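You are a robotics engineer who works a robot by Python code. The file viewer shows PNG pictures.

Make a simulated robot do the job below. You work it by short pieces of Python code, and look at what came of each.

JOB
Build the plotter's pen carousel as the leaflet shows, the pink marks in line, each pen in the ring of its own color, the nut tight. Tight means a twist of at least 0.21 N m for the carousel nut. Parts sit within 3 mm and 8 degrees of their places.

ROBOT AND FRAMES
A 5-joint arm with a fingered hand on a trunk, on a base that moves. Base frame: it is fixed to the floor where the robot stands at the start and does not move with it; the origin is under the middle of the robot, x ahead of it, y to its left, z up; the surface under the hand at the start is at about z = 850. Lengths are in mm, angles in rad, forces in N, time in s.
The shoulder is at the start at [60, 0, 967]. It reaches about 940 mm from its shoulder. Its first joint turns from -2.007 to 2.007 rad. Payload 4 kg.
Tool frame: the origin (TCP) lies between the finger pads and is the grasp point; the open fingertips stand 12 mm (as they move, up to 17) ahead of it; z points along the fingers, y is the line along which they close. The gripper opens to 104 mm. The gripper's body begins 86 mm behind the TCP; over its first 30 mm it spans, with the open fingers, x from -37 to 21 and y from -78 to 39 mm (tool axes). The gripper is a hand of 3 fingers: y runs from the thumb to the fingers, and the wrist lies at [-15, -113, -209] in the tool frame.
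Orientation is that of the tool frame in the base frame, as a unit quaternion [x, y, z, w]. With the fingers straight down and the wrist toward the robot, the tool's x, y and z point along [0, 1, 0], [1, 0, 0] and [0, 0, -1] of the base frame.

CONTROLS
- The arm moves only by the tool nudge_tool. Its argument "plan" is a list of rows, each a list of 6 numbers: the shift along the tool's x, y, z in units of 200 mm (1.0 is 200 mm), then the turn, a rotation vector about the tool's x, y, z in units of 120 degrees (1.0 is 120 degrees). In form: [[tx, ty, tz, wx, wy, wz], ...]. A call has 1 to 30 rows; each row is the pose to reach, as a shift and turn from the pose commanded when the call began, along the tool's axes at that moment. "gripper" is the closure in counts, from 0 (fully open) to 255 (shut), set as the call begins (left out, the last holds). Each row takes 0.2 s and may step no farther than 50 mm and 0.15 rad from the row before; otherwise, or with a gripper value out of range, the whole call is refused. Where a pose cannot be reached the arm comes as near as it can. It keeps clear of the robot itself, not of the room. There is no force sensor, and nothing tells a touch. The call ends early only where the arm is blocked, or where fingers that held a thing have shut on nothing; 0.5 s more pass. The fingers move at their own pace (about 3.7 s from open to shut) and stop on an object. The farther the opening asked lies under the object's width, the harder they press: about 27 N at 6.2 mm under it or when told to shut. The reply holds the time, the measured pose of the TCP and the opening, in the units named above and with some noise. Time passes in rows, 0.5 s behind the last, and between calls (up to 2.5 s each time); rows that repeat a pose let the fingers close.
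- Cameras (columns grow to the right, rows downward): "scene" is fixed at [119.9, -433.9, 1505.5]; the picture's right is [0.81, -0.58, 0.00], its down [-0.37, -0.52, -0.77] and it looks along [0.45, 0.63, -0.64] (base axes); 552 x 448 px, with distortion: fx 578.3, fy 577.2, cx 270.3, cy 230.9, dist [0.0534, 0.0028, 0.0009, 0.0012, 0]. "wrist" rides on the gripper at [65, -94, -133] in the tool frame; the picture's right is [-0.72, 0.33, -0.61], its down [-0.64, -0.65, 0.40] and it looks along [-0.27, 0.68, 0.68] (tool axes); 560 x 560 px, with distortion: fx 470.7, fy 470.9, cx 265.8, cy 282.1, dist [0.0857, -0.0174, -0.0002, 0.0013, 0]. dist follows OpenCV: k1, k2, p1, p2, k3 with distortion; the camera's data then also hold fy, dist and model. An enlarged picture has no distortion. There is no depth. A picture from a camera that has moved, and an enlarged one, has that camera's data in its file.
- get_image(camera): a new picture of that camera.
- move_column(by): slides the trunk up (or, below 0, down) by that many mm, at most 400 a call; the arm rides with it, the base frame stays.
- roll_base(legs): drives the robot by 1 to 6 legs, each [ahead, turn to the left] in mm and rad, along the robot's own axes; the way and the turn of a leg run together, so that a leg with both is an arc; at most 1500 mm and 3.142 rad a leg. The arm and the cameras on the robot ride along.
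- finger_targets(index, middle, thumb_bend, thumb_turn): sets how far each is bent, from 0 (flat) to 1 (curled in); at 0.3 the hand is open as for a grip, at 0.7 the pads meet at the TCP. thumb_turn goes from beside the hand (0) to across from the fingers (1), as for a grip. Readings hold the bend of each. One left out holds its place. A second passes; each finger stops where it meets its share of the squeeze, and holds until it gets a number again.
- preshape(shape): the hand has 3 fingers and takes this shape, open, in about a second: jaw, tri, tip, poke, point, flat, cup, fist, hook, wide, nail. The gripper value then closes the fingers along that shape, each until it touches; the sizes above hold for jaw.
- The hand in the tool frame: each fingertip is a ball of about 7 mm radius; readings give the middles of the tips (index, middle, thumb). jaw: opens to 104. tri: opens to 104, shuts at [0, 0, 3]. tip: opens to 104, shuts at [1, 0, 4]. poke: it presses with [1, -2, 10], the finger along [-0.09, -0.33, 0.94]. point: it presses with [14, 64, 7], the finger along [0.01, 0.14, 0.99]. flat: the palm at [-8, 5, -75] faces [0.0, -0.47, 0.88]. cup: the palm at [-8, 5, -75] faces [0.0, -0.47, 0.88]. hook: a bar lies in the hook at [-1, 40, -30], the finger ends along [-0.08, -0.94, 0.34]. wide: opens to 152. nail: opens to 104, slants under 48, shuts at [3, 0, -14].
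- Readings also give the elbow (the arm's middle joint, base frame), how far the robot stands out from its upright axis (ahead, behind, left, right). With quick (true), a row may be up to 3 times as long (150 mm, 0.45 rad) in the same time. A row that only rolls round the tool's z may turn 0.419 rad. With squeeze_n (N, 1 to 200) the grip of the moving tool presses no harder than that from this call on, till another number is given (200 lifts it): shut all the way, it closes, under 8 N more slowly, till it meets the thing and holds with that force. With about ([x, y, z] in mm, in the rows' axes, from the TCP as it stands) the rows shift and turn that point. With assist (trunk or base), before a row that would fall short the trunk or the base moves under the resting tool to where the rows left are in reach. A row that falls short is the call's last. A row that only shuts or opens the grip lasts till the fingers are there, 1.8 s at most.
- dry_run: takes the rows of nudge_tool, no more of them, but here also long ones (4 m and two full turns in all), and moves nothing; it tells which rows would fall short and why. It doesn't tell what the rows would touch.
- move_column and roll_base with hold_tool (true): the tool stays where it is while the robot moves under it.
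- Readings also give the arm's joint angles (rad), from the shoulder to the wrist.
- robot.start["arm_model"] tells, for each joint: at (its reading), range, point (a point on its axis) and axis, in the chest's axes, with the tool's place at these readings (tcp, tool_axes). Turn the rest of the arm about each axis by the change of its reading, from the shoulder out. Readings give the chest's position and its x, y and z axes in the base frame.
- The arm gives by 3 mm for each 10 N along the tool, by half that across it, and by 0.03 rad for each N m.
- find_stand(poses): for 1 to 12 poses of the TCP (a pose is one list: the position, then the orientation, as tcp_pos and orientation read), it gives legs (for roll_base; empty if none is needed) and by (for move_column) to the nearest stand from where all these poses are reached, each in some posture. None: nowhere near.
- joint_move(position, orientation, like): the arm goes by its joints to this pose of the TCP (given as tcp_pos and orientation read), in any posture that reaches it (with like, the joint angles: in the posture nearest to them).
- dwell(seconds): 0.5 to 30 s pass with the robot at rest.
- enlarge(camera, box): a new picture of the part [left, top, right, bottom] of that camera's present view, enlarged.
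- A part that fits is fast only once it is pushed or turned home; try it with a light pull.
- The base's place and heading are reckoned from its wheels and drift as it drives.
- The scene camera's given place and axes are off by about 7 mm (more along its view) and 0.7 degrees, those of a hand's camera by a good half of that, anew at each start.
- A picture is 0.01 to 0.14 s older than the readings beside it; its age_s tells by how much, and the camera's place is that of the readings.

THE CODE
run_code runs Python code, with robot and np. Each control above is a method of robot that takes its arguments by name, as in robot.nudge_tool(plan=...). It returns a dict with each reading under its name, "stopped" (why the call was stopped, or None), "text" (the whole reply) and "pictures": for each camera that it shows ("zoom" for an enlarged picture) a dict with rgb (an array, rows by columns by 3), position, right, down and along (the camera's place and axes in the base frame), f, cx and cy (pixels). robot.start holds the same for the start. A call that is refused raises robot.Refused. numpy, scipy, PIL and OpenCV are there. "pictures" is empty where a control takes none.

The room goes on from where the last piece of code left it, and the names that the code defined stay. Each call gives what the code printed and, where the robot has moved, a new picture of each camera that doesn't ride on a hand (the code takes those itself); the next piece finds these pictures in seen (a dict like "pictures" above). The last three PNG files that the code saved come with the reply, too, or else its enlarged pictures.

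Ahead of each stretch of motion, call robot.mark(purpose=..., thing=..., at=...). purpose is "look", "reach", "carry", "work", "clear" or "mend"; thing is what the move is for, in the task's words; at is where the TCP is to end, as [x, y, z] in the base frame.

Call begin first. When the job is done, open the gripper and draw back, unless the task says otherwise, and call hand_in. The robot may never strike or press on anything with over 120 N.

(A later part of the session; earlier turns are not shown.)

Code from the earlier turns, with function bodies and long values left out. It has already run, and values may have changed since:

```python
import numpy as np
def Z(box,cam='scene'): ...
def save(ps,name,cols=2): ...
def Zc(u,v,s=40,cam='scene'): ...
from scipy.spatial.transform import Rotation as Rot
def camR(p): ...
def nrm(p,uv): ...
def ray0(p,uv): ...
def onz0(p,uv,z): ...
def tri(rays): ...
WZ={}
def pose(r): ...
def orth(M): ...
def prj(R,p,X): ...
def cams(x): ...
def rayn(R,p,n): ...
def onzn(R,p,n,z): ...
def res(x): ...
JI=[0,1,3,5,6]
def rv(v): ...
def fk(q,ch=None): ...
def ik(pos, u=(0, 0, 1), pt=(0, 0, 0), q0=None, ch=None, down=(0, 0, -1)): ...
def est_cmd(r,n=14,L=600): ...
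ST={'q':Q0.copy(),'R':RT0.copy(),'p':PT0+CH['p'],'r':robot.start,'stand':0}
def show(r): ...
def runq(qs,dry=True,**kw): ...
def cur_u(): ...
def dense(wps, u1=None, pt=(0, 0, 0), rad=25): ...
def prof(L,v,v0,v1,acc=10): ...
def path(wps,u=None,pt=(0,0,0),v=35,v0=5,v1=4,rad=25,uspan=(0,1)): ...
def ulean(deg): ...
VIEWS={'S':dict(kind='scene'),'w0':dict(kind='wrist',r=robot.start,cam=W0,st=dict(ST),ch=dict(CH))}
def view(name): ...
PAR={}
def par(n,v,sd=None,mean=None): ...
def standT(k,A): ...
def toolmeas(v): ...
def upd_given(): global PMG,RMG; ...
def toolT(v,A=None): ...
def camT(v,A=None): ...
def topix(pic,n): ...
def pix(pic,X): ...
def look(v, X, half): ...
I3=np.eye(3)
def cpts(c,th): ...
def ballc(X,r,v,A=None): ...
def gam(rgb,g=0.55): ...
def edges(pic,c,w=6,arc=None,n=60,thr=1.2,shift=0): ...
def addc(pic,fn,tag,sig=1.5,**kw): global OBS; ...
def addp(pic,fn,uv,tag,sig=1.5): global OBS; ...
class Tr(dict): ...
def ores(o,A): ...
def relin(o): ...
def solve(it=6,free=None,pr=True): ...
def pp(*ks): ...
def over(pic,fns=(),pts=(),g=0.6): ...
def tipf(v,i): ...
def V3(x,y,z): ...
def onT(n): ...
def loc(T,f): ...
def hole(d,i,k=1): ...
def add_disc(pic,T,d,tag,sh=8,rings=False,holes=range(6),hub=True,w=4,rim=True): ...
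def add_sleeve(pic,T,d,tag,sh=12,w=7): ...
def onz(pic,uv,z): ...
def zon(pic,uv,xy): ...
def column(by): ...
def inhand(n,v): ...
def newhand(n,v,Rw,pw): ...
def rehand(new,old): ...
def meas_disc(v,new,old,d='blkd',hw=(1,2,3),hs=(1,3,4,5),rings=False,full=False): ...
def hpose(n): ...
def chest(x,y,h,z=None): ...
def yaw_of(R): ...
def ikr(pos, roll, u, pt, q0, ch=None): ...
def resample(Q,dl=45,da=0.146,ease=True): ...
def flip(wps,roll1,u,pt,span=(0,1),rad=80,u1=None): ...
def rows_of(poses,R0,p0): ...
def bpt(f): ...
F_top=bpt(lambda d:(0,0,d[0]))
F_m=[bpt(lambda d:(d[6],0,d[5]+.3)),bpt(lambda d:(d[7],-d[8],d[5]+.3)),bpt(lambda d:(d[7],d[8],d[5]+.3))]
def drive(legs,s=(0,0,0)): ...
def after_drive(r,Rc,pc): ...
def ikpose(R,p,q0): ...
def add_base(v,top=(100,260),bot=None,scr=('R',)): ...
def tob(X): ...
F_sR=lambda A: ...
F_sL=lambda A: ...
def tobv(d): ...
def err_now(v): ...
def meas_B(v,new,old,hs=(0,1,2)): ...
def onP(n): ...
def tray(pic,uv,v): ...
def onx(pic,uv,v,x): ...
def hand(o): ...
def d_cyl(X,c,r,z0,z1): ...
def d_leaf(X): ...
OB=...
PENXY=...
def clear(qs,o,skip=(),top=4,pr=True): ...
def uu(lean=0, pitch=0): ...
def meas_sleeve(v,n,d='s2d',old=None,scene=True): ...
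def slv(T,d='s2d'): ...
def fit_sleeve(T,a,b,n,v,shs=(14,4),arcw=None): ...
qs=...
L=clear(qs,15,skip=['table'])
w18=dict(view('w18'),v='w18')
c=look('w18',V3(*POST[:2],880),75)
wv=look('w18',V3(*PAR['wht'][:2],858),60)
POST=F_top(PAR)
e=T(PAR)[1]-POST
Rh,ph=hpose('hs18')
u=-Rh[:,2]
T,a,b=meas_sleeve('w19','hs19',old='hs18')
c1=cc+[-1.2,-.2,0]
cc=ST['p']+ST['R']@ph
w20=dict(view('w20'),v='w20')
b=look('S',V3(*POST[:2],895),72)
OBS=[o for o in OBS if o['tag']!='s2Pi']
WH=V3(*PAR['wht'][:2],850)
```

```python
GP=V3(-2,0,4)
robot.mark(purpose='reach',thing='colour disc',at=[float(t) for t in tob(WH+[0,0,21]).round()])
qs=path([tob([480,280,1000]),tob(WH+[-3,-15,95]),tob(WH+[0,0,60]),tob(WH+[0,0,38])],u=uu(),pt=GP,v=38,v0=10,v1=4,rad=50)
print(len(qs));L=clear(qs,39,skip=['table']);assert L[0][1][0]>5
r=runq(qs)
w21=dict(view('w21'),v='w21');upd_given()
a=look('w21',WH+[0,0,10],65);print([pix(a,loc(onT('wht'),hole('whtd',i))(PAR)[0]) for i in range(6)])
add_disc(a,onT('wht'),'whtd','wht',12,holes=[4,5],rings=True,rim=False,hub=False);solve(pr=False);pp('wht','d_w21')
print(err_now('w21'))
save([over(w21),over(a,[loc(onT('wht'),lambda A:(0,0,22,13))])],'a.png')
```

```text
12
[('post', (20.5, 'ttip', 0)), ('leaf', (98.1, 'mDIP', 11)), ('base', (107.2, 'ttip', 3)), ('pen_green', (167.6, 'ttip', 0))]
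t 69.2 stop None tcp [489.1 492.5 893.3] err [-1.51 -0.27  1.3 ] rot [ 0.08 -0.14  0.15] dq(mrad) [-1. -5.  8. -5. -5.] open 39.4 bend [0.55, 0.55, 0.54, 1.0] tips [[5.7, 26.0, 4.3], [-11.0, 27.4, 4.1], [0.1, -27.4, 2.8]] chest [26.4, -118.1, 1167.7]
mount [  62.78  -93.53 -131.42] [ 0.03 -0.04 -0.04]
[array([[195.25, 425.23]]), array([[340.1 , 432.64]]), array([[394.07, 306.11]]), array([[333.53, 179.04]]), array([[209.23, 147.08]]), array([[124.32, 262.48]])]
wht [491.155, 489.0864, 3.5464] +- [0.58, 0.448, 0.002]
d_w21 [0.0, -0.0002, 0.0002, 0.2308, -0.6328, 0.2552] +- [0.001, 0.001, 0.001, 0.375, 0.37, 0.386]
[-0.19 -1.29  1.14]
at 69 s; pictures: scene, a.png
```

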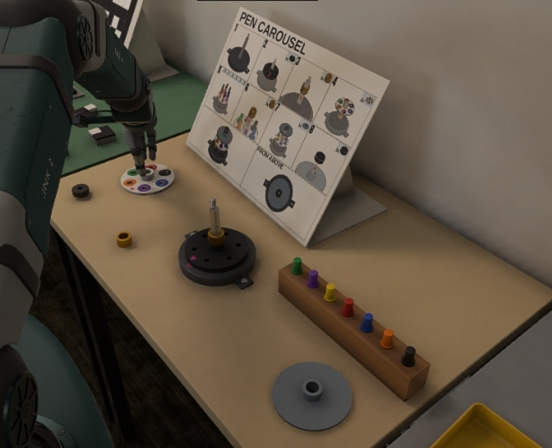

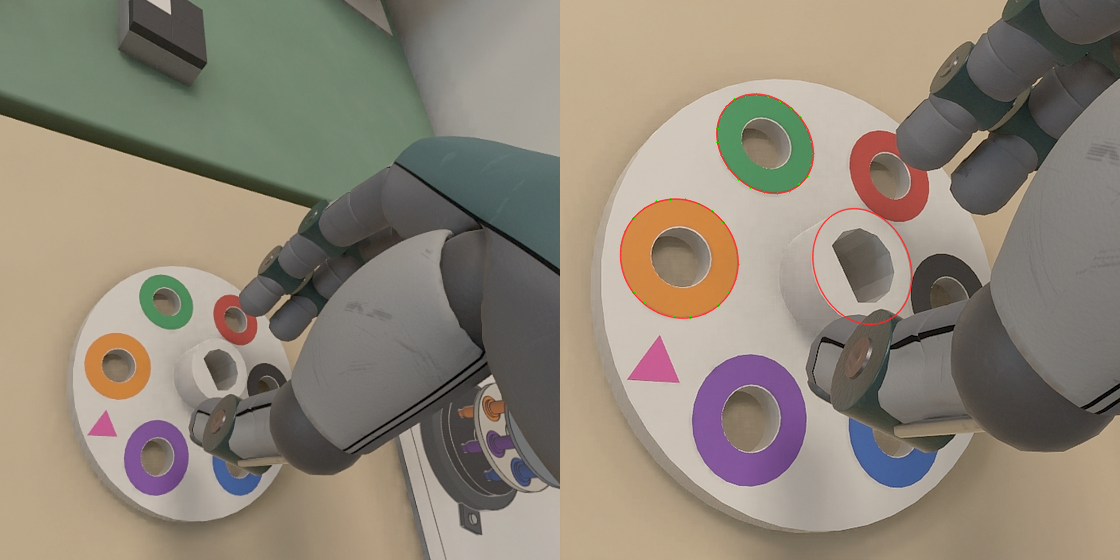

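```python
add_disc(a,onT('wht'),'whtd','wht',4,holes=[0,3,4,5],rings=True,rim=False,hub=False);solve(pr=False)
WH=V3(*PAR['wht'][:2],850);e=err_now('w21')
t=tob(WH+[0,0,17])-e*[.8,.8,.5]
r=runq(path([t],u=uu(),pt=GP,v=8,v0=4,v1=2))
r=runq([ST['q']]*4,gripper=255,squeeze_n=18)
if r['opening']>23: r=runq([ST['q']]*2)
assert 14<r['opening']<23
robot.mark(purpose='carry',thing='colour disc',at=[481,212,929])
r=runq(path([t+[0,0,12],t+[0,-4,25]],u=uu(),pt=GP,v=8,v0=2,v1=7))
w22=dict(view('w22'),v='w22');upd_given()
Rw,pw=onT('wht')(PAR);newhand('hw','w22',Rw,pw+[0,-4,25])
def meas_W(v,new,old,hs=(0,1,2)):
    rehand(new,old);T=inhand(new,v);a=look(v,T(PAR)[1]+[0,0,8],65);b=look('S',T(PAR)[1]+[0,0,0],62)
    for sh in (15,3):
        add_disc(a,T,'whtd',new,sh,holes=[0,4,5],rim=False,rings=True,hub=False)
        add_disc(b,T,'whtd',new,sh,holes=hs,hub=False,rim=False,rings=True)
        solve(free=[new,'d_'+v],pr=False)
    pp(new);R,p=T(PAR);print('part',p,'vs post',p-F_top(PAR),'axis',np.degrees(R[:2,2]),'yaw',yaw_of(R),'err',err_now(v))
    print('tips',[(lambda d:(round(float(np.hypot(*d[:2])),1),round(float(d[2]),1)))(R.T@(tipf(v,i)(PAR)-p)) for i in range(3)])
    return T,a,b
T,a,b=meas_W('w22','hw22','hw')
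save([over(a),over(b)],'a.png')
Rh,ph=hpose('hw22');u=-Rh[:,2];q=ik(tob(POST),u,ph,ST['q']);print(q,yaw_of(standT(1,PAR)[0]@fk(q)[0]@Rh))
```

```text
t 70.3 stop None tcp [490.8 494.1 871.6] err [-0.04 -0.38  1.3 ] rot [ 0.22 -0.07  0.09] dq(mrad) [ 0. -4.  6. -5. -3.] open 39.4 bend [0.55, 0.55, 0.54, 1.0] tips [[5.7, 26.0, 4.3], [-11.0, 27.4, 4.1], [0.1, -27.4, 2.8]] chest [26.4, -118.2, 1167.7]
t 72.3 stop None tcp [490.7 494.5 871.2] err [-0.14  0.02  0.9 ] rot [ 0.22 -0.07  0.09] dq(mrad) [ 0. -3.  6. -7. -3.] open 16.0 bend [0.65, 0.65, 0.61, 1.0] tips [[6.0, 14.5, 4.1], [-11.8, 13.7, 3.9], [0.1, -18.5, 3.6]] chest [26.4, -118.1, 1167.7]
t 73.6 stop None tcp [491.7 490.3 895.1] err [ 0.86 -0.19 -0.2 ] rot [ 0.11 -0.03 -0.09] dq(mrad) [ 0. -4.  5. -6. -0.] open 16.0 bend [0.65, 0.65, 0.61, 1.0] tips [[6.0, 14.5, 4.1], [-11.8, 13.7, 3.9], [0.1, -18.5, 3.6]] chest [26.5, -118.1, 1167.7]
mount [  64.87  -93.13 -131.44] [-0.06 -0.05  0.02]
hw22 [0.0187, -0.0008, 0.0254, -2.5312, -1.7492, 21.0816] +- [0.003, 0.005, 0.003, 0.117, 0.193, 0.293]
part [491.84 484.6  874.23] vs post [  12.87  275.63 -101.57] axis [0.59 0.89] yaw 201.6994256612943 err [1.06 0.11 0.01]
tips [(18.0, 17.6), (17.9, 17.3), (17.3, 17.1)]
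[-0.73  0.38  2.13 -0.04  0.  ] 185.1735732422402
at 74 s; pictures: scene, a.png
```

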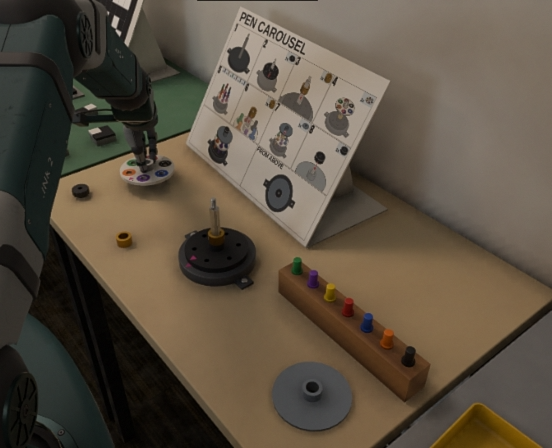

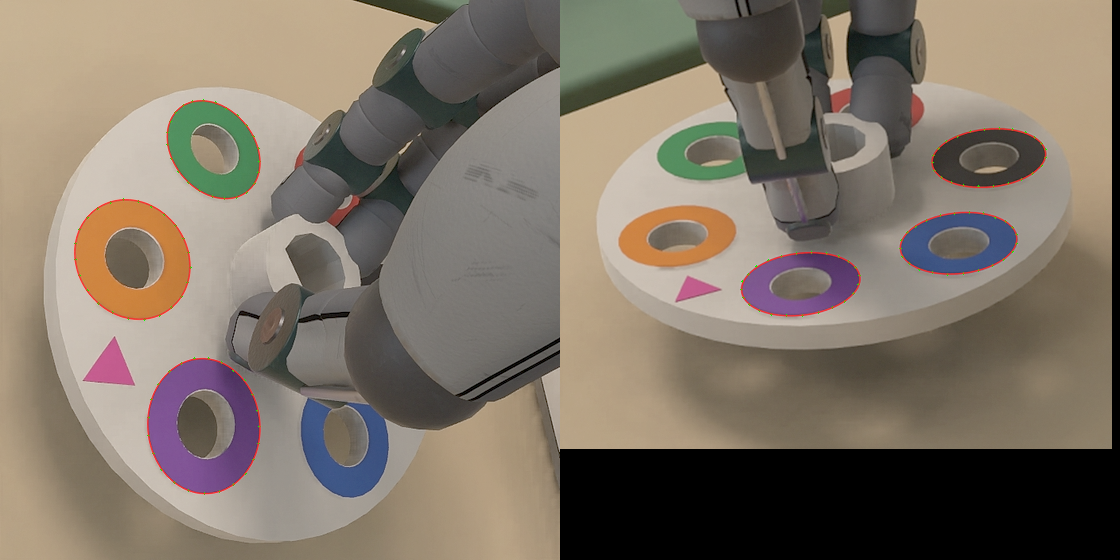

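```python
POST=F_top(PAR);u1=u+[-np.radians(1.0),0,0];off=V3(-.1,-.3,0)
qs=path([tob([488,400,975]),tob(POST+off+[0,0,30]),tob(POST+off+[0,0,-7])],u=u1,pt=ph,v=34,v0=8,v1=2,rad=45,uspan=(0.1,.8))
print(len(qs),[(fk(q)[1]+fk(q)[0]@ph-tob(POST)).round(1).tolist() for q in qs[-7:]])
qs=path([tob([488,400,975]),tob(POST+off+[0,0,32]),tob(POST+off+[0,0,7])],u=u1,pt=ph,v=34,v0=8,v1=3,rad=45,uspan=(0.1,.8))
for z in (4,1,-2,-5,-7): qs.append(ik(tob(POST+off+[0,0,z]),u1,ph,qs[-1]))
r=runq(qs)
w23=dict(view('w23'),v='w23');upd_given()
T,a,b=meas_W('w23','hw23','hw22',hs=(0,1,2,5))
c=look('w23',V3(*POST[:2],870),80)
save([over(a),over(b),over(c,pts=[F_sL(PAR)]+[f(PAR) for f in F_m])],'a.png',3)
```

```text
13 [[5.3, 119.1, 10.8], [3.8, 86.1, 16.1], [2.3, 53.1, 21.4], [0.8, 20.3, 26.7], [-0.1, 0.1, 16.3], [-0.1, -0.3, -0.2], [-0.1, -0.3, -7.0]]
t 77.5 stop None tcp [479.2 213.  990.2] err [-1.36 -1.29  0.24] rot [ 0.1   0.03 -0.12] dq(mrad) [ 0. -4.  2. -0.  2.] open 16.0 bend [0.65, 0.65, 0.61, 1.0] tips [[6.0, 14.5, 4.1], [-11.8, 13.7, 3.9], [0.1, -18.5, 3.6]] chest [26.4, -118.2, 1167.7]
mount [  65.61  -93.19 -131.87] [0.11 0.09 0.1 ]
hw23 [0.0233, 0.0007, 0.0267, -2.4888, -1.7632, 21.0758] +- [0.003, 0.003, 0.002, 0.11, 0.184, 0.283]
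part [478.62 208.   969.84] vs post [-0.35 -0.97 -5.97] axis [ 0.93 -0.8 ] yaw 183.56161220945046 err [-0.19 -0.73  1.03]
tips [(17.9, 17.7), (17.8, 17.4), (17.4, 17.0)]
at 78 s; pictures: scene, a.png
```

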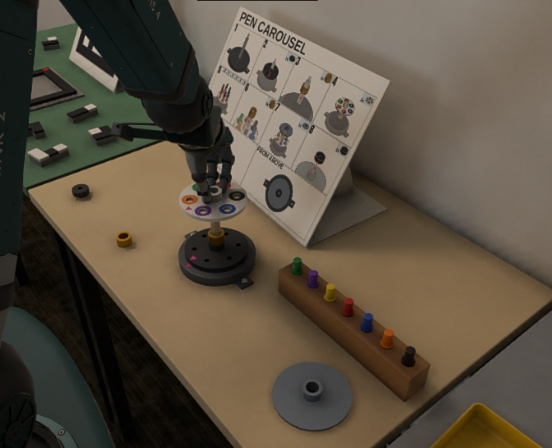

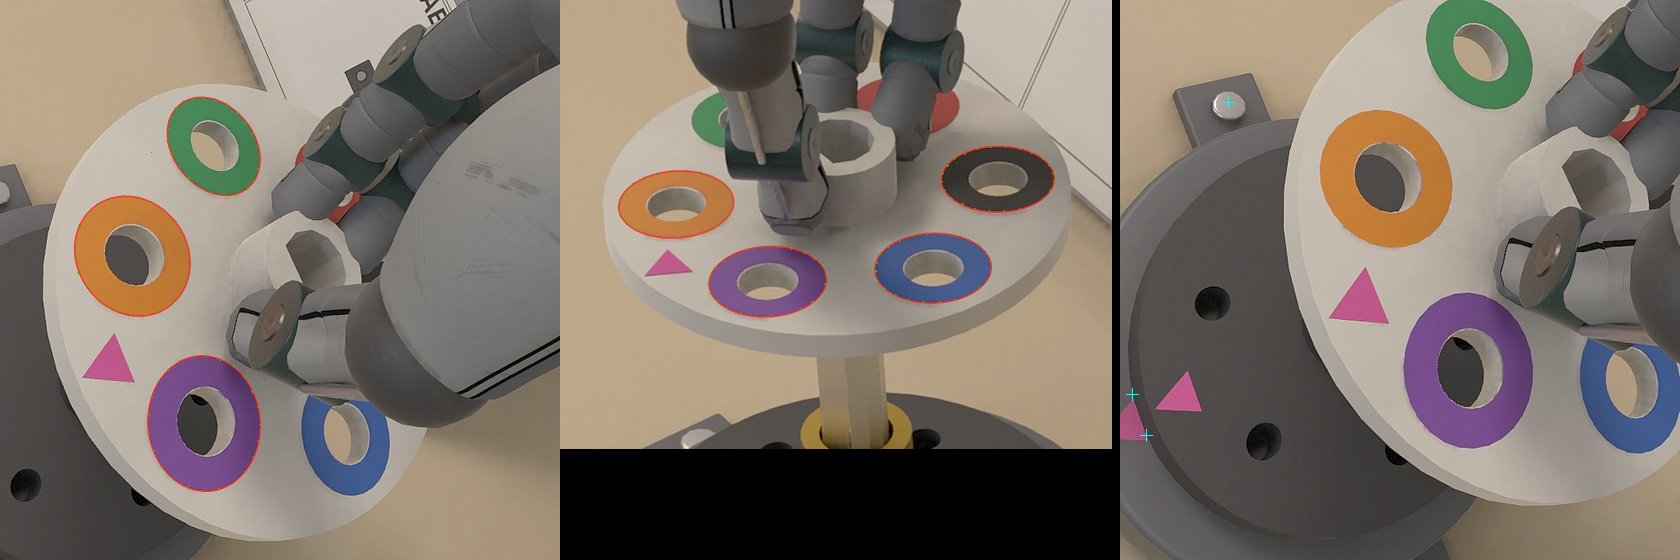

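```python
add_disc(c,onP('blkP'),'blkd','blkP',6,holes=[0,5],hub=False,rim=False);solve(pr=False)
POST=F_top(PAR);e=T(PAR)[1]-POST;print(e)
cc=ST['p']+ST['R']@ph;c1=cc-0.75*tobv([e[0]-.2,e[1],0])
r=runq(path([c1+[0,0,-4],c1+[0,0,-18]],u=u1,pt=ph,v=3,v0=2,v1=1.5,rad=1))
w24=dict(view('w24'),v='w24');upd_given()
T,a,b=meas_W('w24','hw24','hw23',hs=(0,1,2,5))
save([over(a,pts=[POST]),over(b,pts=[POST])],'a.png')
```

```text
[ 0.17  0.02 -6.71]
t 79.2 stop None tcp [479.7 213.7 972.7] err [-0.89 -0.58  0.74] rot [ 0.15  0.14 -0.12] dq(mrad) [-2. -3.  2. -1.  4.] open 15.9 bend [0.65, 0.65, 0.61, 1.0] tips [[6.0, 14.5, 4.1], [-11.8, 13.7, 3.9], [0.1, -18.5, 3.6]] chest [26.4, -118.1, 1167.7]
mount [  65.36  -93.68 -131.19] [0.07 0.02 0.05]
hw24 [0.0225, -0.0008, 0.0289, -2.5369, -1.523, 21.2434] +- [0.003, 0.004, 0.002, 0.11, 0.185, 0.285]
part [478.84 208.69 951.63] vs post [ -0.14  -0.17 -24.15] axis [ 0.89 -0.79] yaw 183.4499070257469 err [-0.37 -0.22  0.98]
tips [(17.8, 17.8), (17.6, 17.5), (17.6, 17.2)]
at 79 s; pictures: scene, a.png
```

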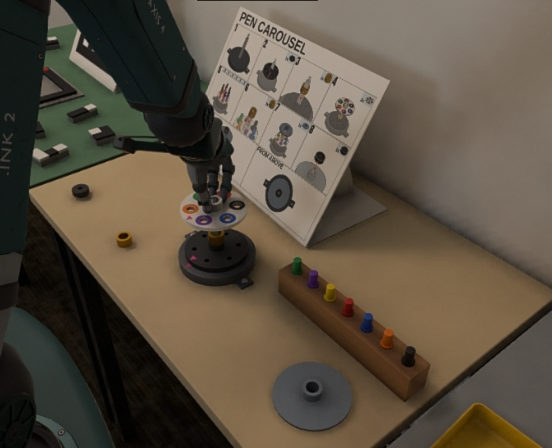

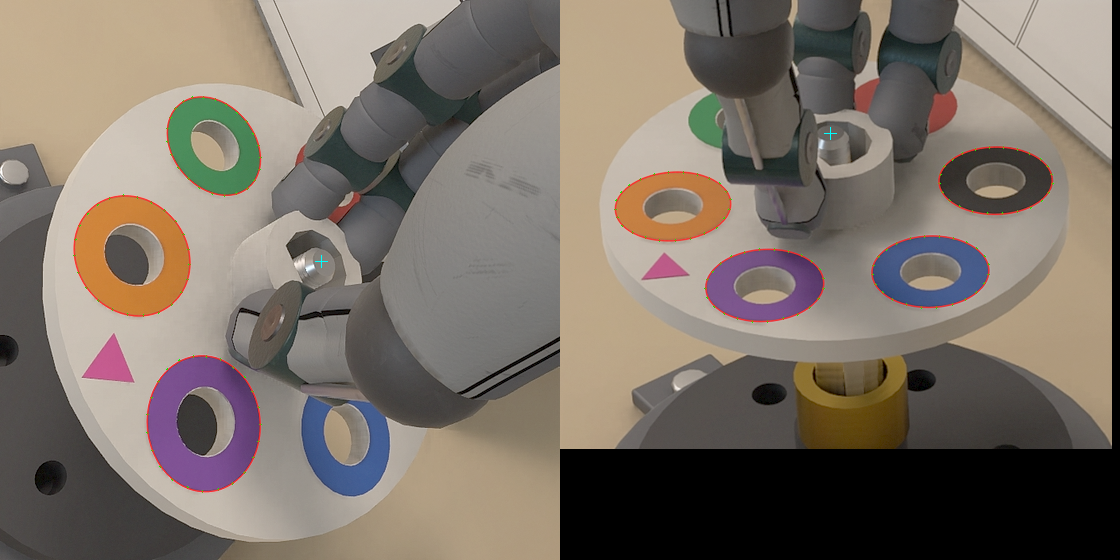

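```python
cc=ST['p']+ST['R']@ph;u2=u1+[-np.radians(.4),0,0]
r=runq(path([[cc[0]-.2,cc[1]+.2,907.5]],u=u2,pt=ph,v=9,v0=3,v1=1.5))
robot.mark(purpose='clear',thing='colour disc',at=[480,214,998])
cc=ST['p']+ST['R']@ph
r=runq([ST['q']]*4+path([[cc[0],cc[1],977]],u=u2,pt=ph,v=25,v0=5,v1=15),gripper=168)
w25=dict(view('w25'),v='w25');upd_given()
par('whtP',[0,0,58,np.radians(183)],[1,1,10,.2])
a=look('w25',V3(*POST[:2],915),70);b=look('S',V3(*POST[:2],900),72)
for sh in (10,3):
    add_disc(a,onP('whtP'),'whtd','whtP',sh,holes=[0,4,5],hub=False,rim=False,rings=True);add_disc(b,onP('whtP'),'whtd','whtP',sh,hub=False,rim=False,rings=True);solve(free=['whtP','d_w25'],pr=False)
solve(pr=False);pp('whtP','blkP');print(np.degrees(PAR['whtP'][3]),np.degrees(PAR['blkP'][3]),np.degrees(PAR['base'][2]))
save([over(a),over(b,[loc(onP('blkP'),hole('blkd',i)) for i in (0,1)]),Zc(236,79,18),Zc(223,92,14),Zc(219,150,16)],'a.png',3)
```

```text
t 80.7 stop None tcp [479.8 214.7 929.8] err [-0.7   0.33  1.13] rot [0.04 0.31 0.07] dq(mrad) [-0. -3. -0.  9.  5.] open 15.8 bend [0.65, 0.65, 0.61, 1.0] tips [[6.0, 14.5, 4.1], [-11.8, 13.7, 3.9], [0.1, -18.5, 3.6]] chest [26.5, -118.1, 1167.7]
t 83.3 stop None tcp [481.2 213.3 998. ] err [ 0.7  -1.07 -0.17] rot [ 0.04  0.32 -0.19] dq(mrad) [ 1. -3. -3.  9.  2.] open 35.0 bend [0.56, 0.56, 0.56, 1.0] tips [[6.3, 25.3, 3.6], [-10.9, 25.1, 4.4], [-0.1, -25.3, 3.1]] chest [26.1, -118.4, 1167.7]
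mount [  65.72  -93.64 -133.17] [-0.08 -0.13  0.02]
whtP [-0.1508, 0.1142, 56.9158, 3.215] +- [0.244, 0.406, 0.379, 0.002]
blkP [-0.4041, 0.1041, 18.3845, 3.1846] +- [0.11, 0.137, 0.194, 0.002]
184.20370621481453 182.46371164803438 182.9386610069989
at 83 s; pictures: scene, a.png
```

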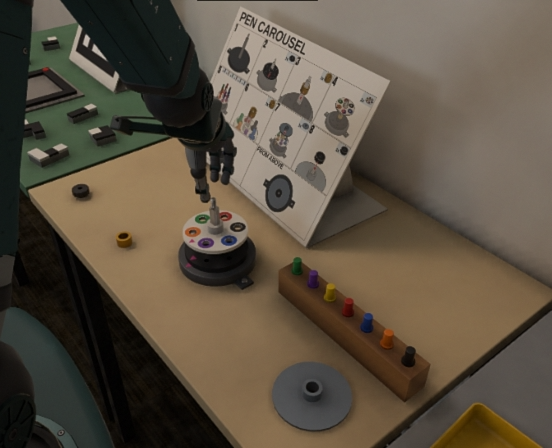

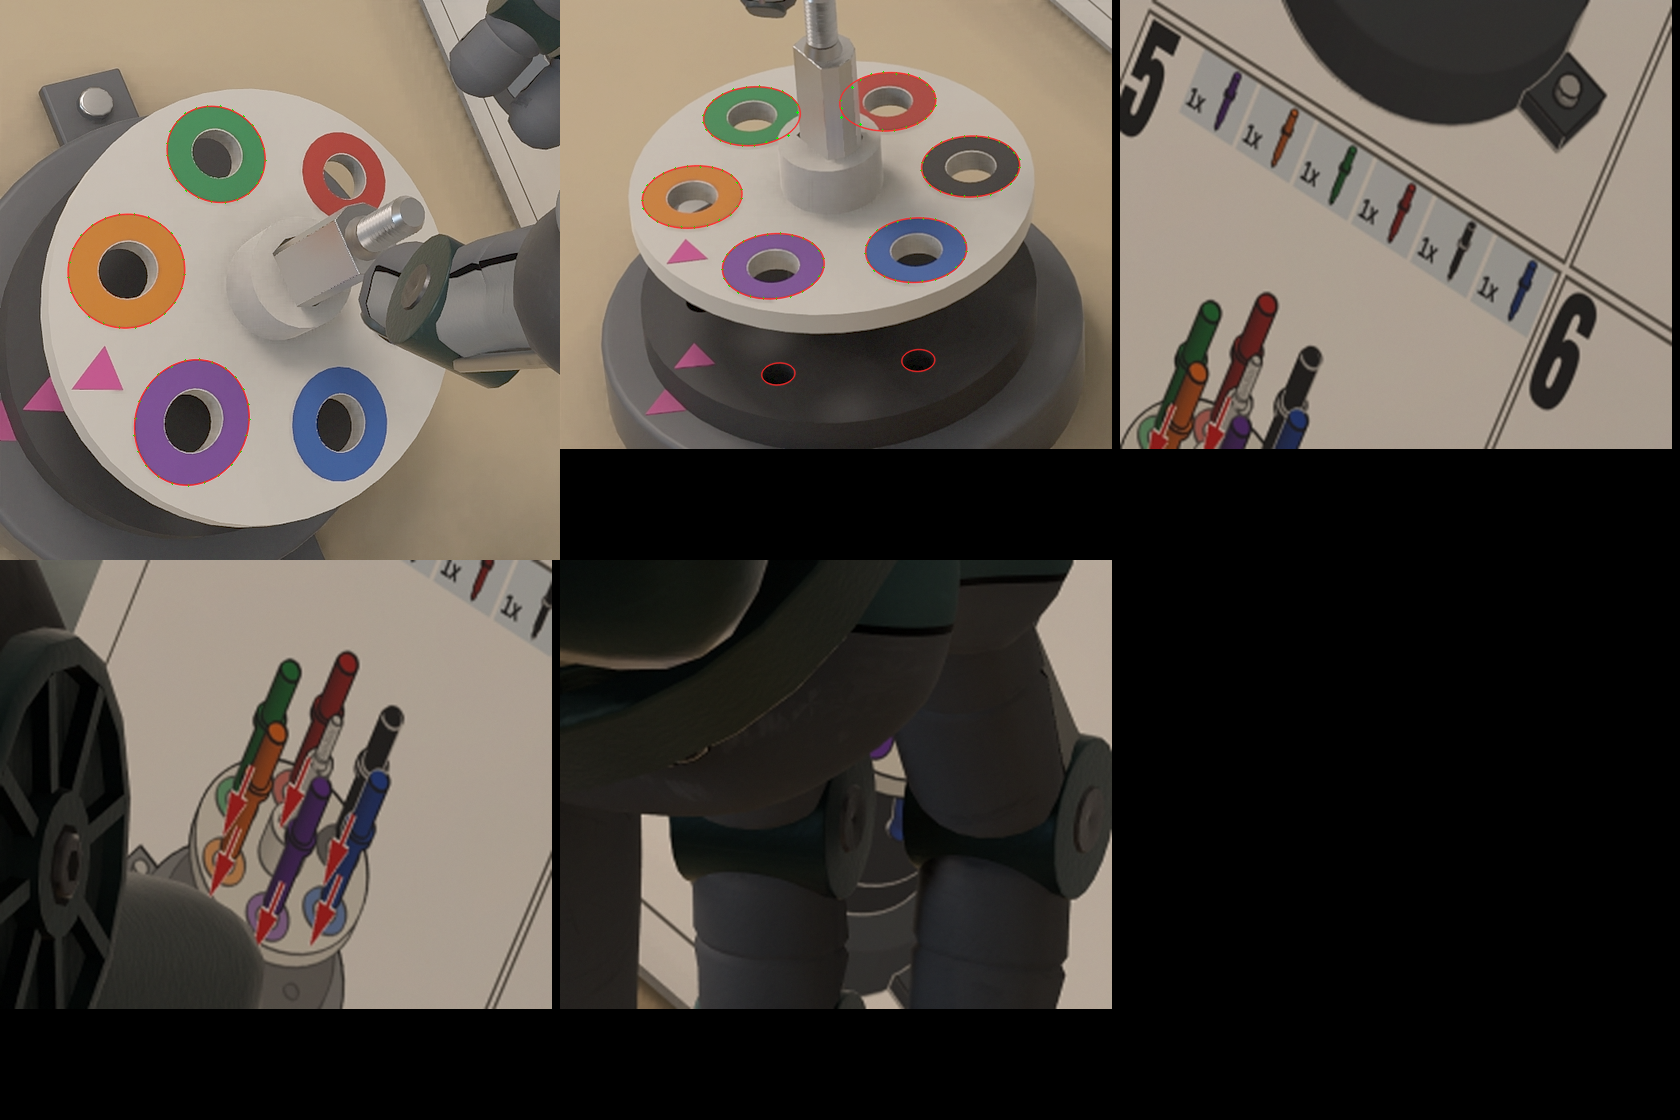

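```python
PN=['green','purple','yellow','red','blue','orange','black']
par('pend',[48,3,23,8.3,5.3],[3,1,3,1,1])  # rack top, collar thickness, top above rack, collar r, top r
for n in PN: par('pen_'+n,PENXY[n],10)
def pen_c(T): return [loc(T,lambda A:(0,0,A['pend'][2],A['pend'][4])),loc(T,lambda A:(0,0,A['pend'][1],A['pend'][3])),loc(T,lambda A:(0,0,0,A['pend'][3]))]
def onR(n): return lambda A:(I3,V3(*A['pen_'+n],A['zt'][0]+A['pend'][0]))
def add_pen(pic,T,tag,sh=8):
    t,c,b_=pen_c(T)
    addc(pic,t,tag+'t',w=4,shift=sh,arc=(100,260),n=20);addc(pic,b_,tag+'b',w=4,shift=sh,arc=(-80,80),n=24)
PS={n:look('S',V3(*PENXY[n],910),30) for n in PN}
for sh in (10,3):
    for n in PN: add_pen(PS[n],onR(n),'pen_'+n,sh)
    for n in ('yellow','red','blue'): add_pen(WZ['pens'],onR(n),'pen_'+n,sh)
    solve(free=['pend']+['pen_'+n for n in PN],pr=False)
pp('pend','Xred',*['pen_'+n for n in PN])
save([over(PS[n]) for n in ('green','purple','red','orange','black')]+[over(WZ['pens'])],'a.png',3)
RING=dict(purple=0,blue=1,black=2,red=3,green=4,orange=5)
def ringpos(n): return loc(onP('whtP'),hole('whtd',RING[n]))(PAR)[0]
ZW=ringpos('red')[2];print(ZW)
OB['white']=lambda X:np.minimum(d_cyl(X,POST,52,850,ZW),d_cyl(X,POST,13,850,ZW+14))
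PP=V3(-2.7,-1.5,3.8)
for n in RING:
    for pt_ in (0,-10,10):
        o=[]
        for ln in (-30,-20,-10,0,10,20,30):
            q=ik(tob(ringpos(n)+[0,0,18]),uu(ln,pt_),PP,ST['q']);L=clear([q],18,skip=['white'],pr=False)[0];L2=clear([q],18,skip=['post'],pr=False)[0];o.append('%5.1f %s/%4.1f'%(L[1][0],L[1][1],L2[1][0]))
        print(n,pt_,' | '.join(o))
```

```text
few pen_yellowb w0
pend [50.5062, 3.0, 19.6039, 9.3562, 6.3172] +- [0.17, 1.0, 0.153, 0.105, 0.078]
Xred [542.5618, -38.3003, 919.4967] +- [0.4, 0.385, 0.806]
pen_green [536.4315, 69.5428] +- [0.18, 0.158]
pen_purple [538.1167, 33.5396] +- [0.163, 0.141]
pen_yellow [539.7226, -2.3814] +- [0.078, 0.091]
pen_red [541.5261, -38.3117] +- [0.069, 0.077]
pen_blue [543.2136, -74.237] +- [0.069, 0.078]
pen_orange [545.2866, -110.696] +- [0.132, 0.121]
pen_black [547.0116, -146.5609] +- [0.12, 0.146]
914.5694810812903
purple 0  -0.2 iDIP/ 2.7 |  -5.6 iDIP/ 1.3 |  -9.8 iPIP/ 1.1 | -11.3 mDIP/ 0.2 | -13.1 mDIP/ 0.1 |  -4.1 mDIP/ 1.4 |   3.8 mtip/ 3.6
purple -10   2.2 iDIP/ 0.9 |  -4.9 iDIP/-1.1 | -11.9 imid/-1.3 | -12.0 mDIP/-3.5 | -10.7 mDIP/-2.4 |   0.3 mDIP/-0.3 |   5.8 mtip/ 2.7
purple 10  -0.2 iDIP/ 5.2 |  -3.4 iDIP/ 4.2 |  -3.2 imid/ 3.9 |  -9.7 mDIP/ 2.9 | -11.6 mDIP/ 2.9 |  -6.1 mDIP/ 4.0 |   1.3 mDIP/ 5.6
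blue 0  19.7 itip/ 6.8 |  16.0 itip/ 8.2 |  11.5 itip/ 7.6 |   4.3 iDIP/ 2.9 |  -4.6 imid/-0.8 | -12.9 imid/-2.6 |  -8.4 imid/-3.7
blue -10  18.3 ttip/ 4.3 |  18.2 itip/ 5.4 |  13.0 itip/ 6.7 |   5.0 iDIP/ 2.1 |  -6.5 iDIP/-3.0 | -13.5 imid/-5.2 |  -7.2 iDIP/-4.9
blue 10  18.0 itip/ 9.4 |  14.5 itip/ 9.6 |  10.7 itip/ 8.3 |   3.6 iDIP/ 4.5 |  -6.1 iPIP/ 1.2 | -11.1 iPIP/-1.1 |  -8.4 imid/-2.5
black 0   4.6 tIP/ 3.0 |   5.4 tIP/ 3.9 |   7.1 tIP/ 5.7 |   9.7 tIP/ 8.5 |  12.9 tIP/ 9.6 |  16.1 tIP/ 8.1 |  11.9 iPIP/ 6.7
black -10   4.1 tIP/ 4.3 |   4.6 tIP/ 4.9 |   6.0 tIP/ 6.4 |   9.0 tIP/ 8.1 |  13.1 tIP/ 6.7 |  15.6 iDIP/ 5.3 |   9.4 iDIP/ 4.2
black 10   5.6 tIP/ 2.3 |   6.6 tIP/ 3.4 |   8.3 tIP/ 5.3 |  10.6 tIP/ 7.9 |  13.2 tIP/ 8.2 |  16.0 tIP/ 7.8 |   9.9 iprox/ 7.5
red 0 -11.8 tprox/ 6.4 |  -9.4 tprox/ 4.7 |  -7.8 tprox/ 2.8 |  -7.8 tprox/ 1.4 |  -9.5 tprox/ 1.2 | -12.2 tprox/ 2.0 |  -9.7 tprox/ 3.1
red -10  -7.7 tprox/ 4.3 |  -2.8 tprox/ 5.4 |  -1.4 tIP/ 5.2 |  -1.0 tprox/ 3.4 |  -3.3 tIP/ 3.2 |  -6.9 tprox/ 4.3 | -10.7 tprox/ 4.2
red 10 -10.1 tprox/ 3.4 | -10.6 tprox/ 2.5 | -10.9 tprox/ 1.3 | -11.6 tprox/ 0.2 | -12.5 tprox/ 0.1 | -10.8 tprox/ 0.1 | -12.1 tprox/ 0.2
green 0  18.4 tIP/ 6.8 |  16.7 tIP/ 8.2 |  14.4 tIP/ 9.6 |  11.8 tIP/11.1 |   9.1 tIP/ 8.3 |   6.9 tIP/ 5.3 |   5.2 tIP/ 3.1
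green -10  16.4 mtip/ 4.3 |  17.4 tIP/ 5.4 |  15.0 tIP/ 6.7 |  11.7 tIP/ 8.1 |   8.4 tIP/ 6.9 |   5.9 tIP/ 5.2 |   4.3 tIP/ 3.3
green 10  17.8 palm/ 9.4 |  16.4 tIP/ 9.6 |  14.4 tIP/ 9.1 |  12.1 tIP/ 8.6 |   9.9 tIP/ 8.2 |   7.9 tIP/ 5.6 |   6.2 tIP/ 3.5
orange 0 -10.5 mDIP/-4.7 |  -4.0 mDIP/-2.3 |   4.4 mDIP/ 1.7 |  10.3 mtip/ 5.9 |  15.0 mtip/ 9.6 |  19.5 mtip/ 8.1 |  22.3 ttip/ 6.7
orange -10 -14.3 mDIP/-7.2 |  -7.8 mDIP/-5.9 |   2.1 mDIP/-1.2 |  10.3 mtip/ 5.3 |  16.5 mtip/ 6.7 |  21.8 mtip/ 5.3 |  20.6 ttip/ 4.2
orange 10  -9.1 mmid/-1.3 |  -5.3 mprox/ 0.6 |   4.7 mDIP/ 3.5 |  10.3 mtip/ 7.1 |  14.1 mtip/ 8.2 |  18.0 mtip/ 7.8 |  21.4 mtip/ 7.5
at 83 s; pictures: a.png
```

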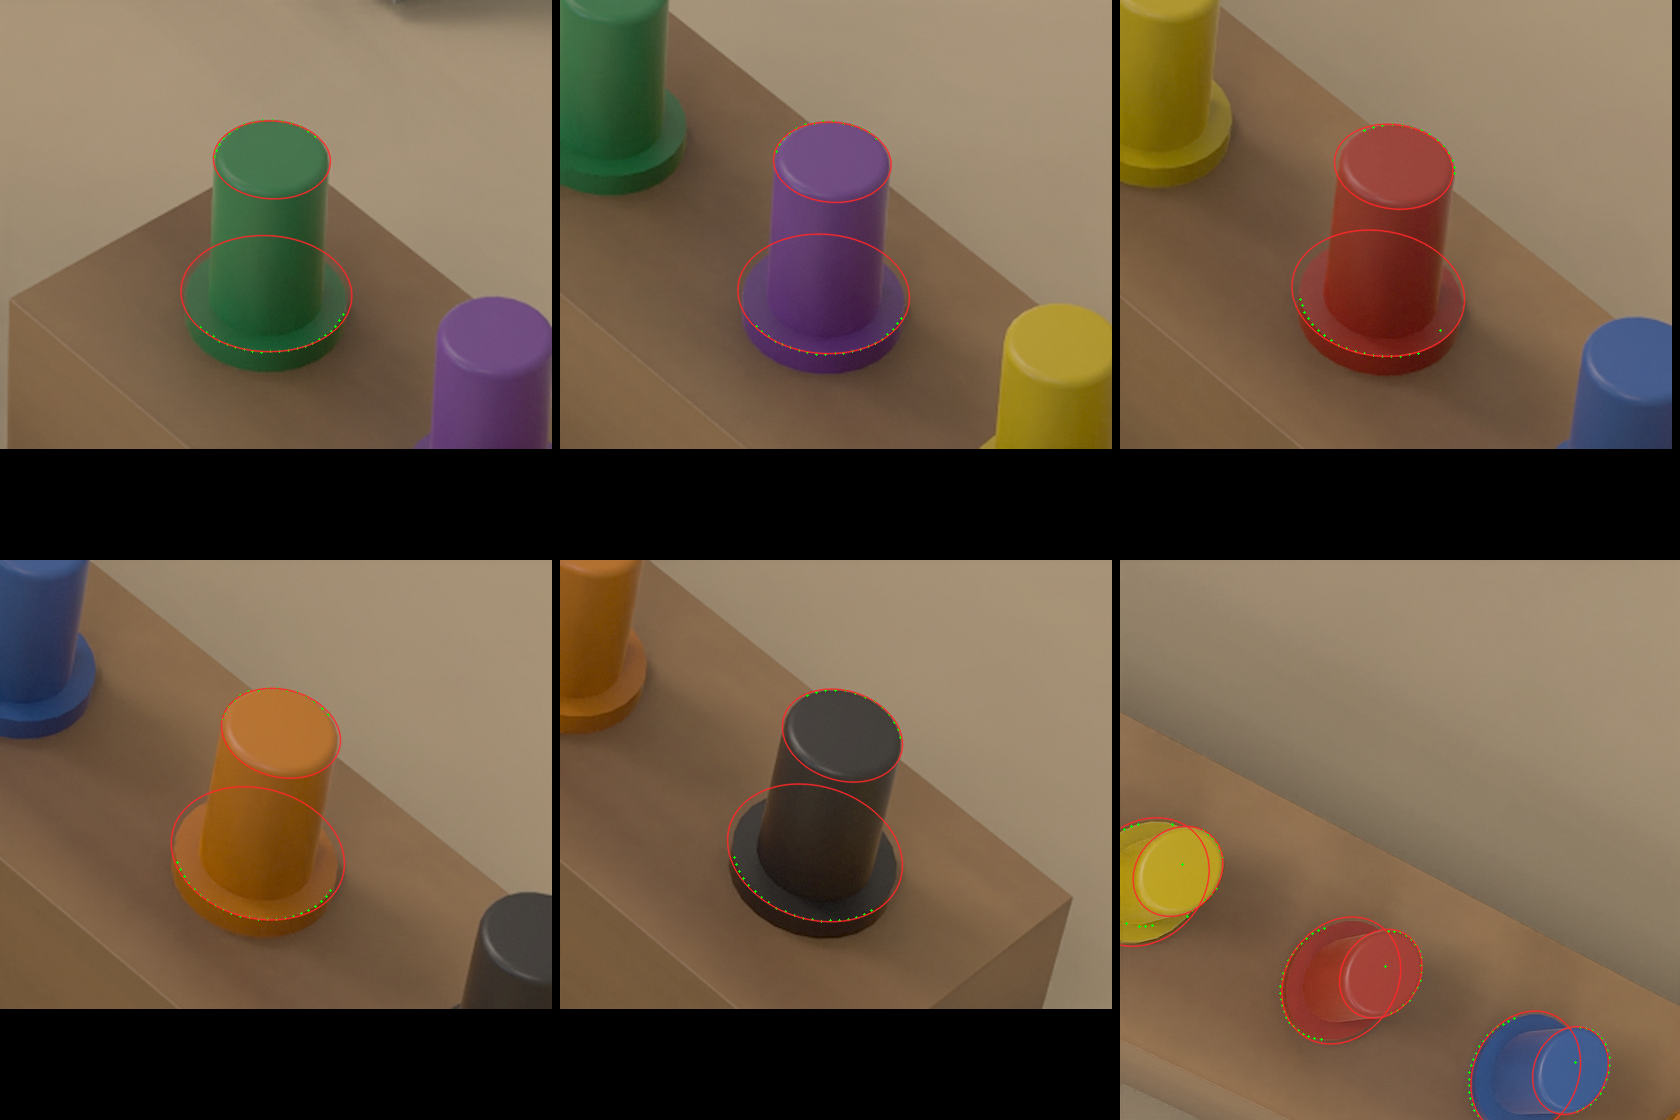

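```python
par('pend',[47,3,22.7,9,5.9],[3,.3,3,.3,.3])
def add_pen(pic,T,tag,sh=4):
    t,c,b_=pen_c(T)
    addc(pic,t,tag+'t',w=4,shift=sh,arc=(100,260),n=20);addc(pic,b_,tag+'b',w=4,shift=sh,arc=(-80,80),n=24,thr=.7)
    if pic['v']=='S': addc(pic,c,tag+'c',w=4,shift=sh,arc=(-120,120),n=30,thr=.7)
for sh in (5,2):
    for n in PN: add_pen(PS[n],onR(n),'pen_'+n,sh)
    for n in ('red','blue'): add_pen(WZ['pens'],onR(n),'pen_'+n,sh)
    solve(free=['pend']+['pen_'+n for n in PN],pr=False)
solve(pr=False);pp('pend','zt',*['pen_'+n for n in PN])
for n in PN: OB['pen_'+n]=(lambda c:lambda X:np.minimum(d_cyl(X,c,6,850,920),d_cyl(X,c,9,850,900)))(PAR['pen_'+n].copy())
OB['rack']=lambda X:np.maximum(X[:,2]-897,np.maximum(abs(X[:,0]-542)-30,abs(X[:,1]+38)-130))
PP=V3(-2.7,.5,3.8)
def penpos(n): return onR(n)(PAR)[1]
for n,opts in (('purple',[(26,-5),(28,-5),(30,0),(30,-5),(32,0)]),('red',[(-5,-6),(-5,-10),(-5,-14)])):
    for ln,pt_ in opts:
        o=[]
        for h in (15,18,22,26,30,34):
            q=ik(tob(ringpos(n)+[0,0,h]),uu(ln,pt_),PP,ST['q']);L=clear([q],15,pr=False)[0];L2=clear([q],5,pr=False)[0];o.append('%4.1f %s/%4.1f'%(L[1][0],L[1][1],L2[1][0]))
        q=ik(tob(penpos(n)+[0,0,15.5]),uu(ln,pt_),PP,ST['q'])
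        print(n,ln,pt_,' | '.join(o),clear([q],24,skip=['pen_'+n],pr=False,top=2))
save([over(PS[n]) for n in ('purple','black')]+[over(WZ['pens'])],'a.png',3)
```

```text
pend [46.999, 2.9529, 23.3862, 8.7876, 6.0866] +- [0.19, 0.087, 0.124, 0.035, 0.054]
zt [849.7324] +- [0.462]
pen_green [536.3534, 69.523] +- [0.253, 0.271]
pen_purple [538.0381, 33.4858] +- [0.256, 0.268]
pen_yellow [539.8356, -2.5893] +- [0.255, 0.254]
pen_red [541.6525, -38.5677] +- [0.267, 0.254]
pen_blue [543.416, -74.6018] +- [0.287, 0.261]
pen_orange [545.1217, -110.6402] +- [0.323, 0.275]
pen_black [546.93, -146.6458] +- [0.351, 0.284]
purple 26 -5  1.6 mtip/ 1.7 |  1.8 mDIP/ 1.7 |  1.8 mDIP/ 1.7 |  1.8 mDIP/ 1.7 |  1.8 mDIP/ 1.7 |  2.2 mDIP/ 2.0 [('pen_green', (-7.0, 'iDIP', 0)), ('rack', (3.0, 'itip', 0))]
purple 28 -5  2.2 mtip/ 2.8 |  3.3 mDIP/ 2.8 |  3.3 mDIP/ 2.8 |  3.3 mDIP/ 2.8 |  3.3 mDIP/ 2.8 |  3.6 mDIP/ 3.2 [('pen_green', (-7.9, 'iDIP', 0)), ('rack', (2.8, 'itip', 0))]
purple 30 0  3.0 mDIP/ 3.0 |  3.0 mDIP/ 3.0 |  3.0 mDIP/ 3.0 |  3.0 mDIP/ 3.0 |  3.1 mDIP/ 3.0 |  4.2 mDIP/ 4.0 [('pen_green', (-7.6, 'iDIP', 0)), ('rack', (3.9, 'itip', 0))]
purple 30 -5  2.7 itip/ 3.0 |  4.4 mtip/ 4.0 |  4.7 mDIP/ 4.0 |  4.7 mDIP/ 4.0 |  4.7 mDIP/ 4.0 |  5.0 mDIP/ 4.3 [('pen_green', (-8.6, 'iDIP', 0)), ('rack', (2.5, 'itip', 0))]
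purple 32 0  3.4 itip/ 3.3 |  4.3 mDIP/ 4.1 |  4.3 mDIP/ 4.1 |  4.3 mDIP/ 4.1 |  4.4 mDIP/ 4.1 |  5.5 mDIP/ 5.0 [('pen_green', (-8.3, 'iDIP', 0)), ('rack', (3.6, 'itip', 0))]
red -5 -6 -4.0 tprox/-1.2 | -3.5 tprox/-0.9 | -3.2 tIP/ 0.6 | -1.3 tprox/ 1.4 | -0.9 tprox/ 2.5 |  0.0 tprox/ 3.8 [('rack', (5.6, 'mtip', 0)), ('pen_blue', (18.0, 'mtip', 0))]
red -5 -10 -1.8 tIP/ 2.0 | -1.8 tIP/ 2.6 | -1.3 tIP/ 2.9 |  1.0 tIP/ 4.1 |  1.9 tprox/ 5.1 |  2.2 tIP/ 6.1 [('rack', (4.3, 'mtip', 0)), ('pen_blue', (17.1, 'mtip', 0))]
red -5 -14 -0.2 tIP/ 4.3 | -0.2 tIP/ 4.3 |  0.8 tIP/ 4.5 |  3.0 ttip/ 5.9 |  3.8 tIP/ 7.8 |  3.8 tIP/ 8.3 [('rack', (3.1, 'mtip', 0)), ('pen_blue', (16.0, 'mtip', 0))]
at 83 s; pictures: a.png
```

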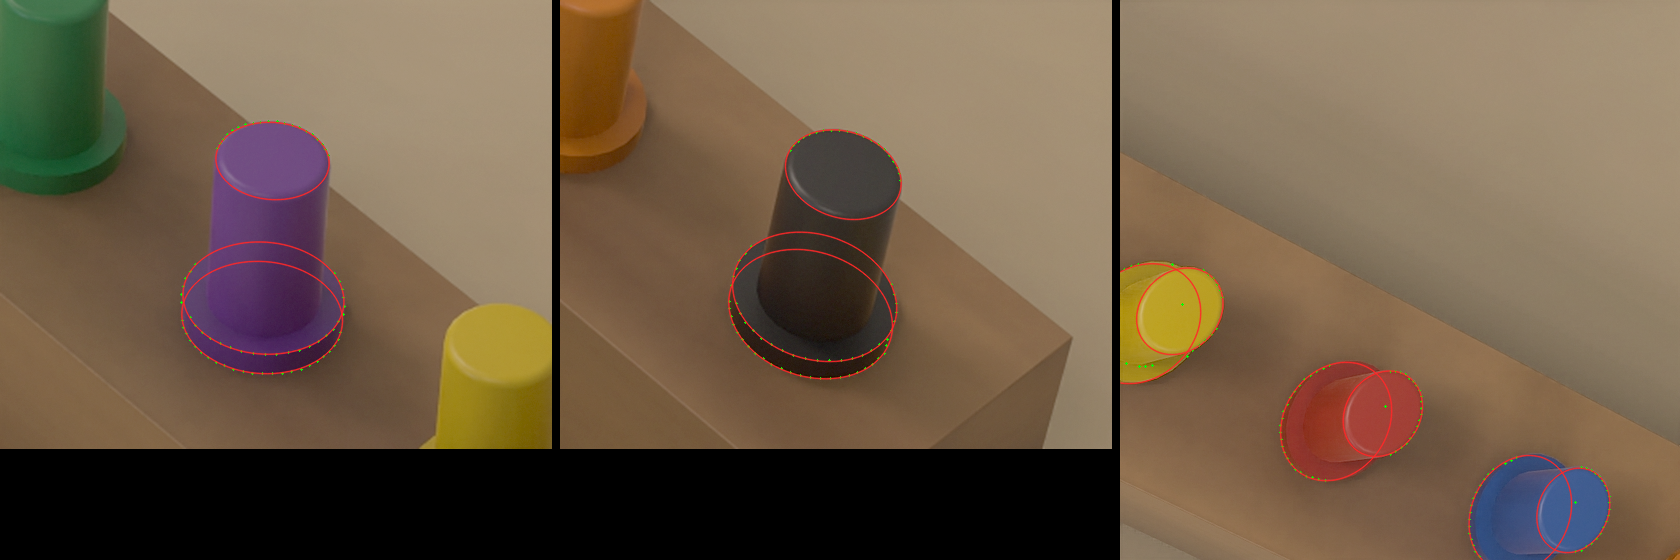

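```python
NV=[25]
def nv():
    NV[0]+=1;v='w%d'%NV[0];p=dict(view(v),v=v);upd_given();return v,p
def reach_pen(n,u,h=16,vias=(),o0=35,pt=None):
    pt=PP if pt is None else pt
    G=penpos(n)+[0,0,h]
    qs=path([tob(x) for x in vias]+[tob(G+[0,0,50]),tob(G+[0,0,14])],u=u,pt=pt,v=36,v0=10,v1=6,rad=35,uspan=(0.05,.85))
    for z in (8,3,0): qs.append(ik(tob(G+[0,0,z]),u,pt,qs[-1]))
    qs=fixrows(qs)
    L=clear(qs,24,skip=['table','rack']);assert L[0][1][0]>1
    robot.mark(purpose='reach',thing=n+' pen',at=[float(t) for t in fk(qs[-1])[1].round()])
    runq(qs,gripper=196)
    v,w_=nv();a=look(v,G,35);b=look('S',G,40)
    R,p=toolT(v);print('pen in tool',R.T@(G-p),'err',err_now(v))
    return v,w_,a,b
def fixrows(qs):
    out=[];q0=ST['q']
    for q in qs:
        a,b=fk(q0),fk(q);k=int(np.ceil(max(np.linalg.norm(a[1]-b[1])/48,Rot.from_matrix(a[0].T@b[0]).magnitude()/.145,1e-3)))
        out+=[q0+(q-q0)*(i+1)/k for i in range(k)];q0=q
    return out
def tipc(v,cam): return [ballc(tipf(v,i)(PAR),7 if i<2 else 8,cam) for i in range(3)]
v,w_,a,b=reach_pen('green',uu(),vias=[[495,170,996]])
save([over(w_),over(a,pen_c(onR('green'))),over(b,pen_c(onR('green'))+tipc(v,'S'))],'a.png',3)
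```

```text
[('pen_green', (6.1, 'ttip', 10)), ('post', (16.8, 'itip', 0)), ('pen_purple', (23.7, 'ttip', 9)), ('pen_yellow', (54.7, 'tIP', 10))]
t 85.8 stop None tcp [537.7  75.1 915.5] err [ 0.61  0.06 -1.03] rot [-0.13 -0.19  0.13] dq(mrad) [-1.  2. -1. -2. -3.] open 24.3 bend [0.61, 0.61, 0.61, 1.0] tips [[5.3, 18.3, 4.2], [-9.3, 19.4, 2.7], [0.0, -20.5, 3.0]] chest [26.4, -118.2, 1167.7]
mount [  64.03  -93.01 -133.52] [-0.04  0.08  0.03]
pen in tool [-2.22 -0.27  3.62] err [ 0.88 -0.16 -0.19]
at 86 s; pictures: scene, a.png
```

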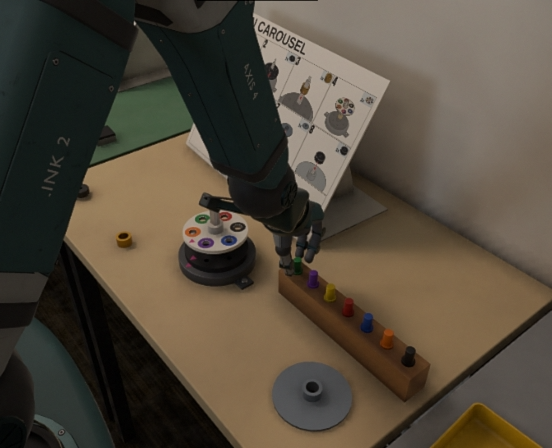

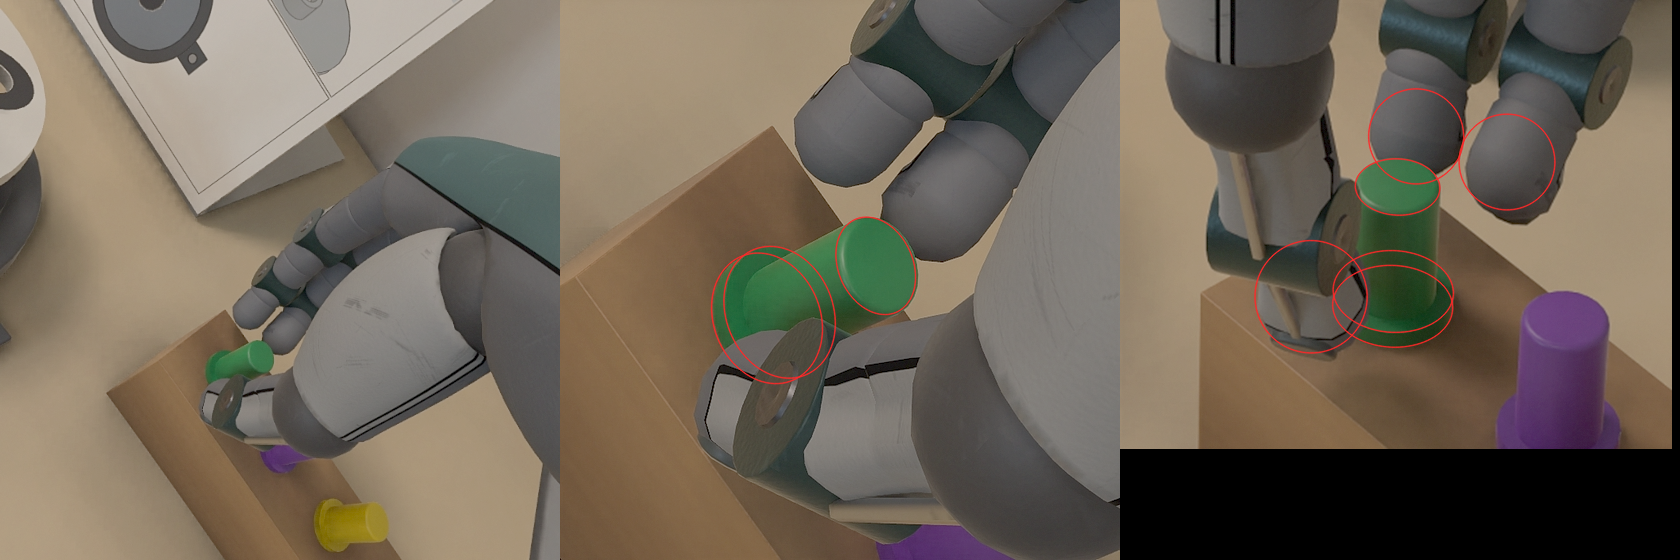

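```python
def grip_pen(n,u,sq=8,pt=None):
    pt=PP if pt is None else pt
    r=runq([ST['q']]*3,gripper=255,squeeze_n=sq)
    if r['opening']>9: r=runq([ST['q']]*2)
    assert r['opening']<11
    robot.mark(purpose='carry',thing=n+' pen',at=[float(t) for t in tob(ringpos(n)+[0,0,20]).round()])
    c=ST['p']+ST['R']@pt
    r=runq(path([c+[0,0,62]],u=u,pt=pt,v=12,v0=3,v1=10))
    v,w_=nv();newhand('h'+n,v,I3,penpos(n)+[0,0,62]);T=inhand('h'+n,v);X=T(PAR)[1]
    return v,T,look(v,X-[0,0,8],45),look('S',X-[0,0,10],50)
v,T,a,b=grip_pen('green',uu())
save([over(a,pen_c(T),[T(PAR)[1]-[0,0,z] for z in (30,45)]),over(b,pen_c(T),[T(PAR)[1]-[0,0,z] for z in (30,45)])],'a.png')
```

```text
t 87.9 stop None tcp [537.3  75.3 915.6] err [ 0.21  0.26 -0.93] rot [-0.13 -0.19  0.13] dq(mrad) [-1.  0.  1. -2. -3.] open 3.4 bend [0.7, 0.68, 0.68, 1.0] tips [[5.4, 6.8, 3.4], [-10.8, 8.4, 3.2], [0.4, -10.0, 3.2]] chest [26.3, -118.3, 1167.7]
t 89.5 stop None tcp [535.5  74.2 979.2] err [-1.59 -0.84  0.67] rot [-0.03 -0.25  0.13] dq(mrad) [-1. -1.  5. -7. -3.] open 3.4 bend [0.7, 0.69, 0.68, 1.0] tips [[5.4, 6.8, 3.4], [-10.8, 8.4, 3.2], [0.4, -10.0, 3.2]] chest [26.2, -118.4, 1167.7]
mount [  63.37  -92.91 -131.2 ] [0.07 0.09 0.07]
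at 90 s; pictures: scene, a.png
```

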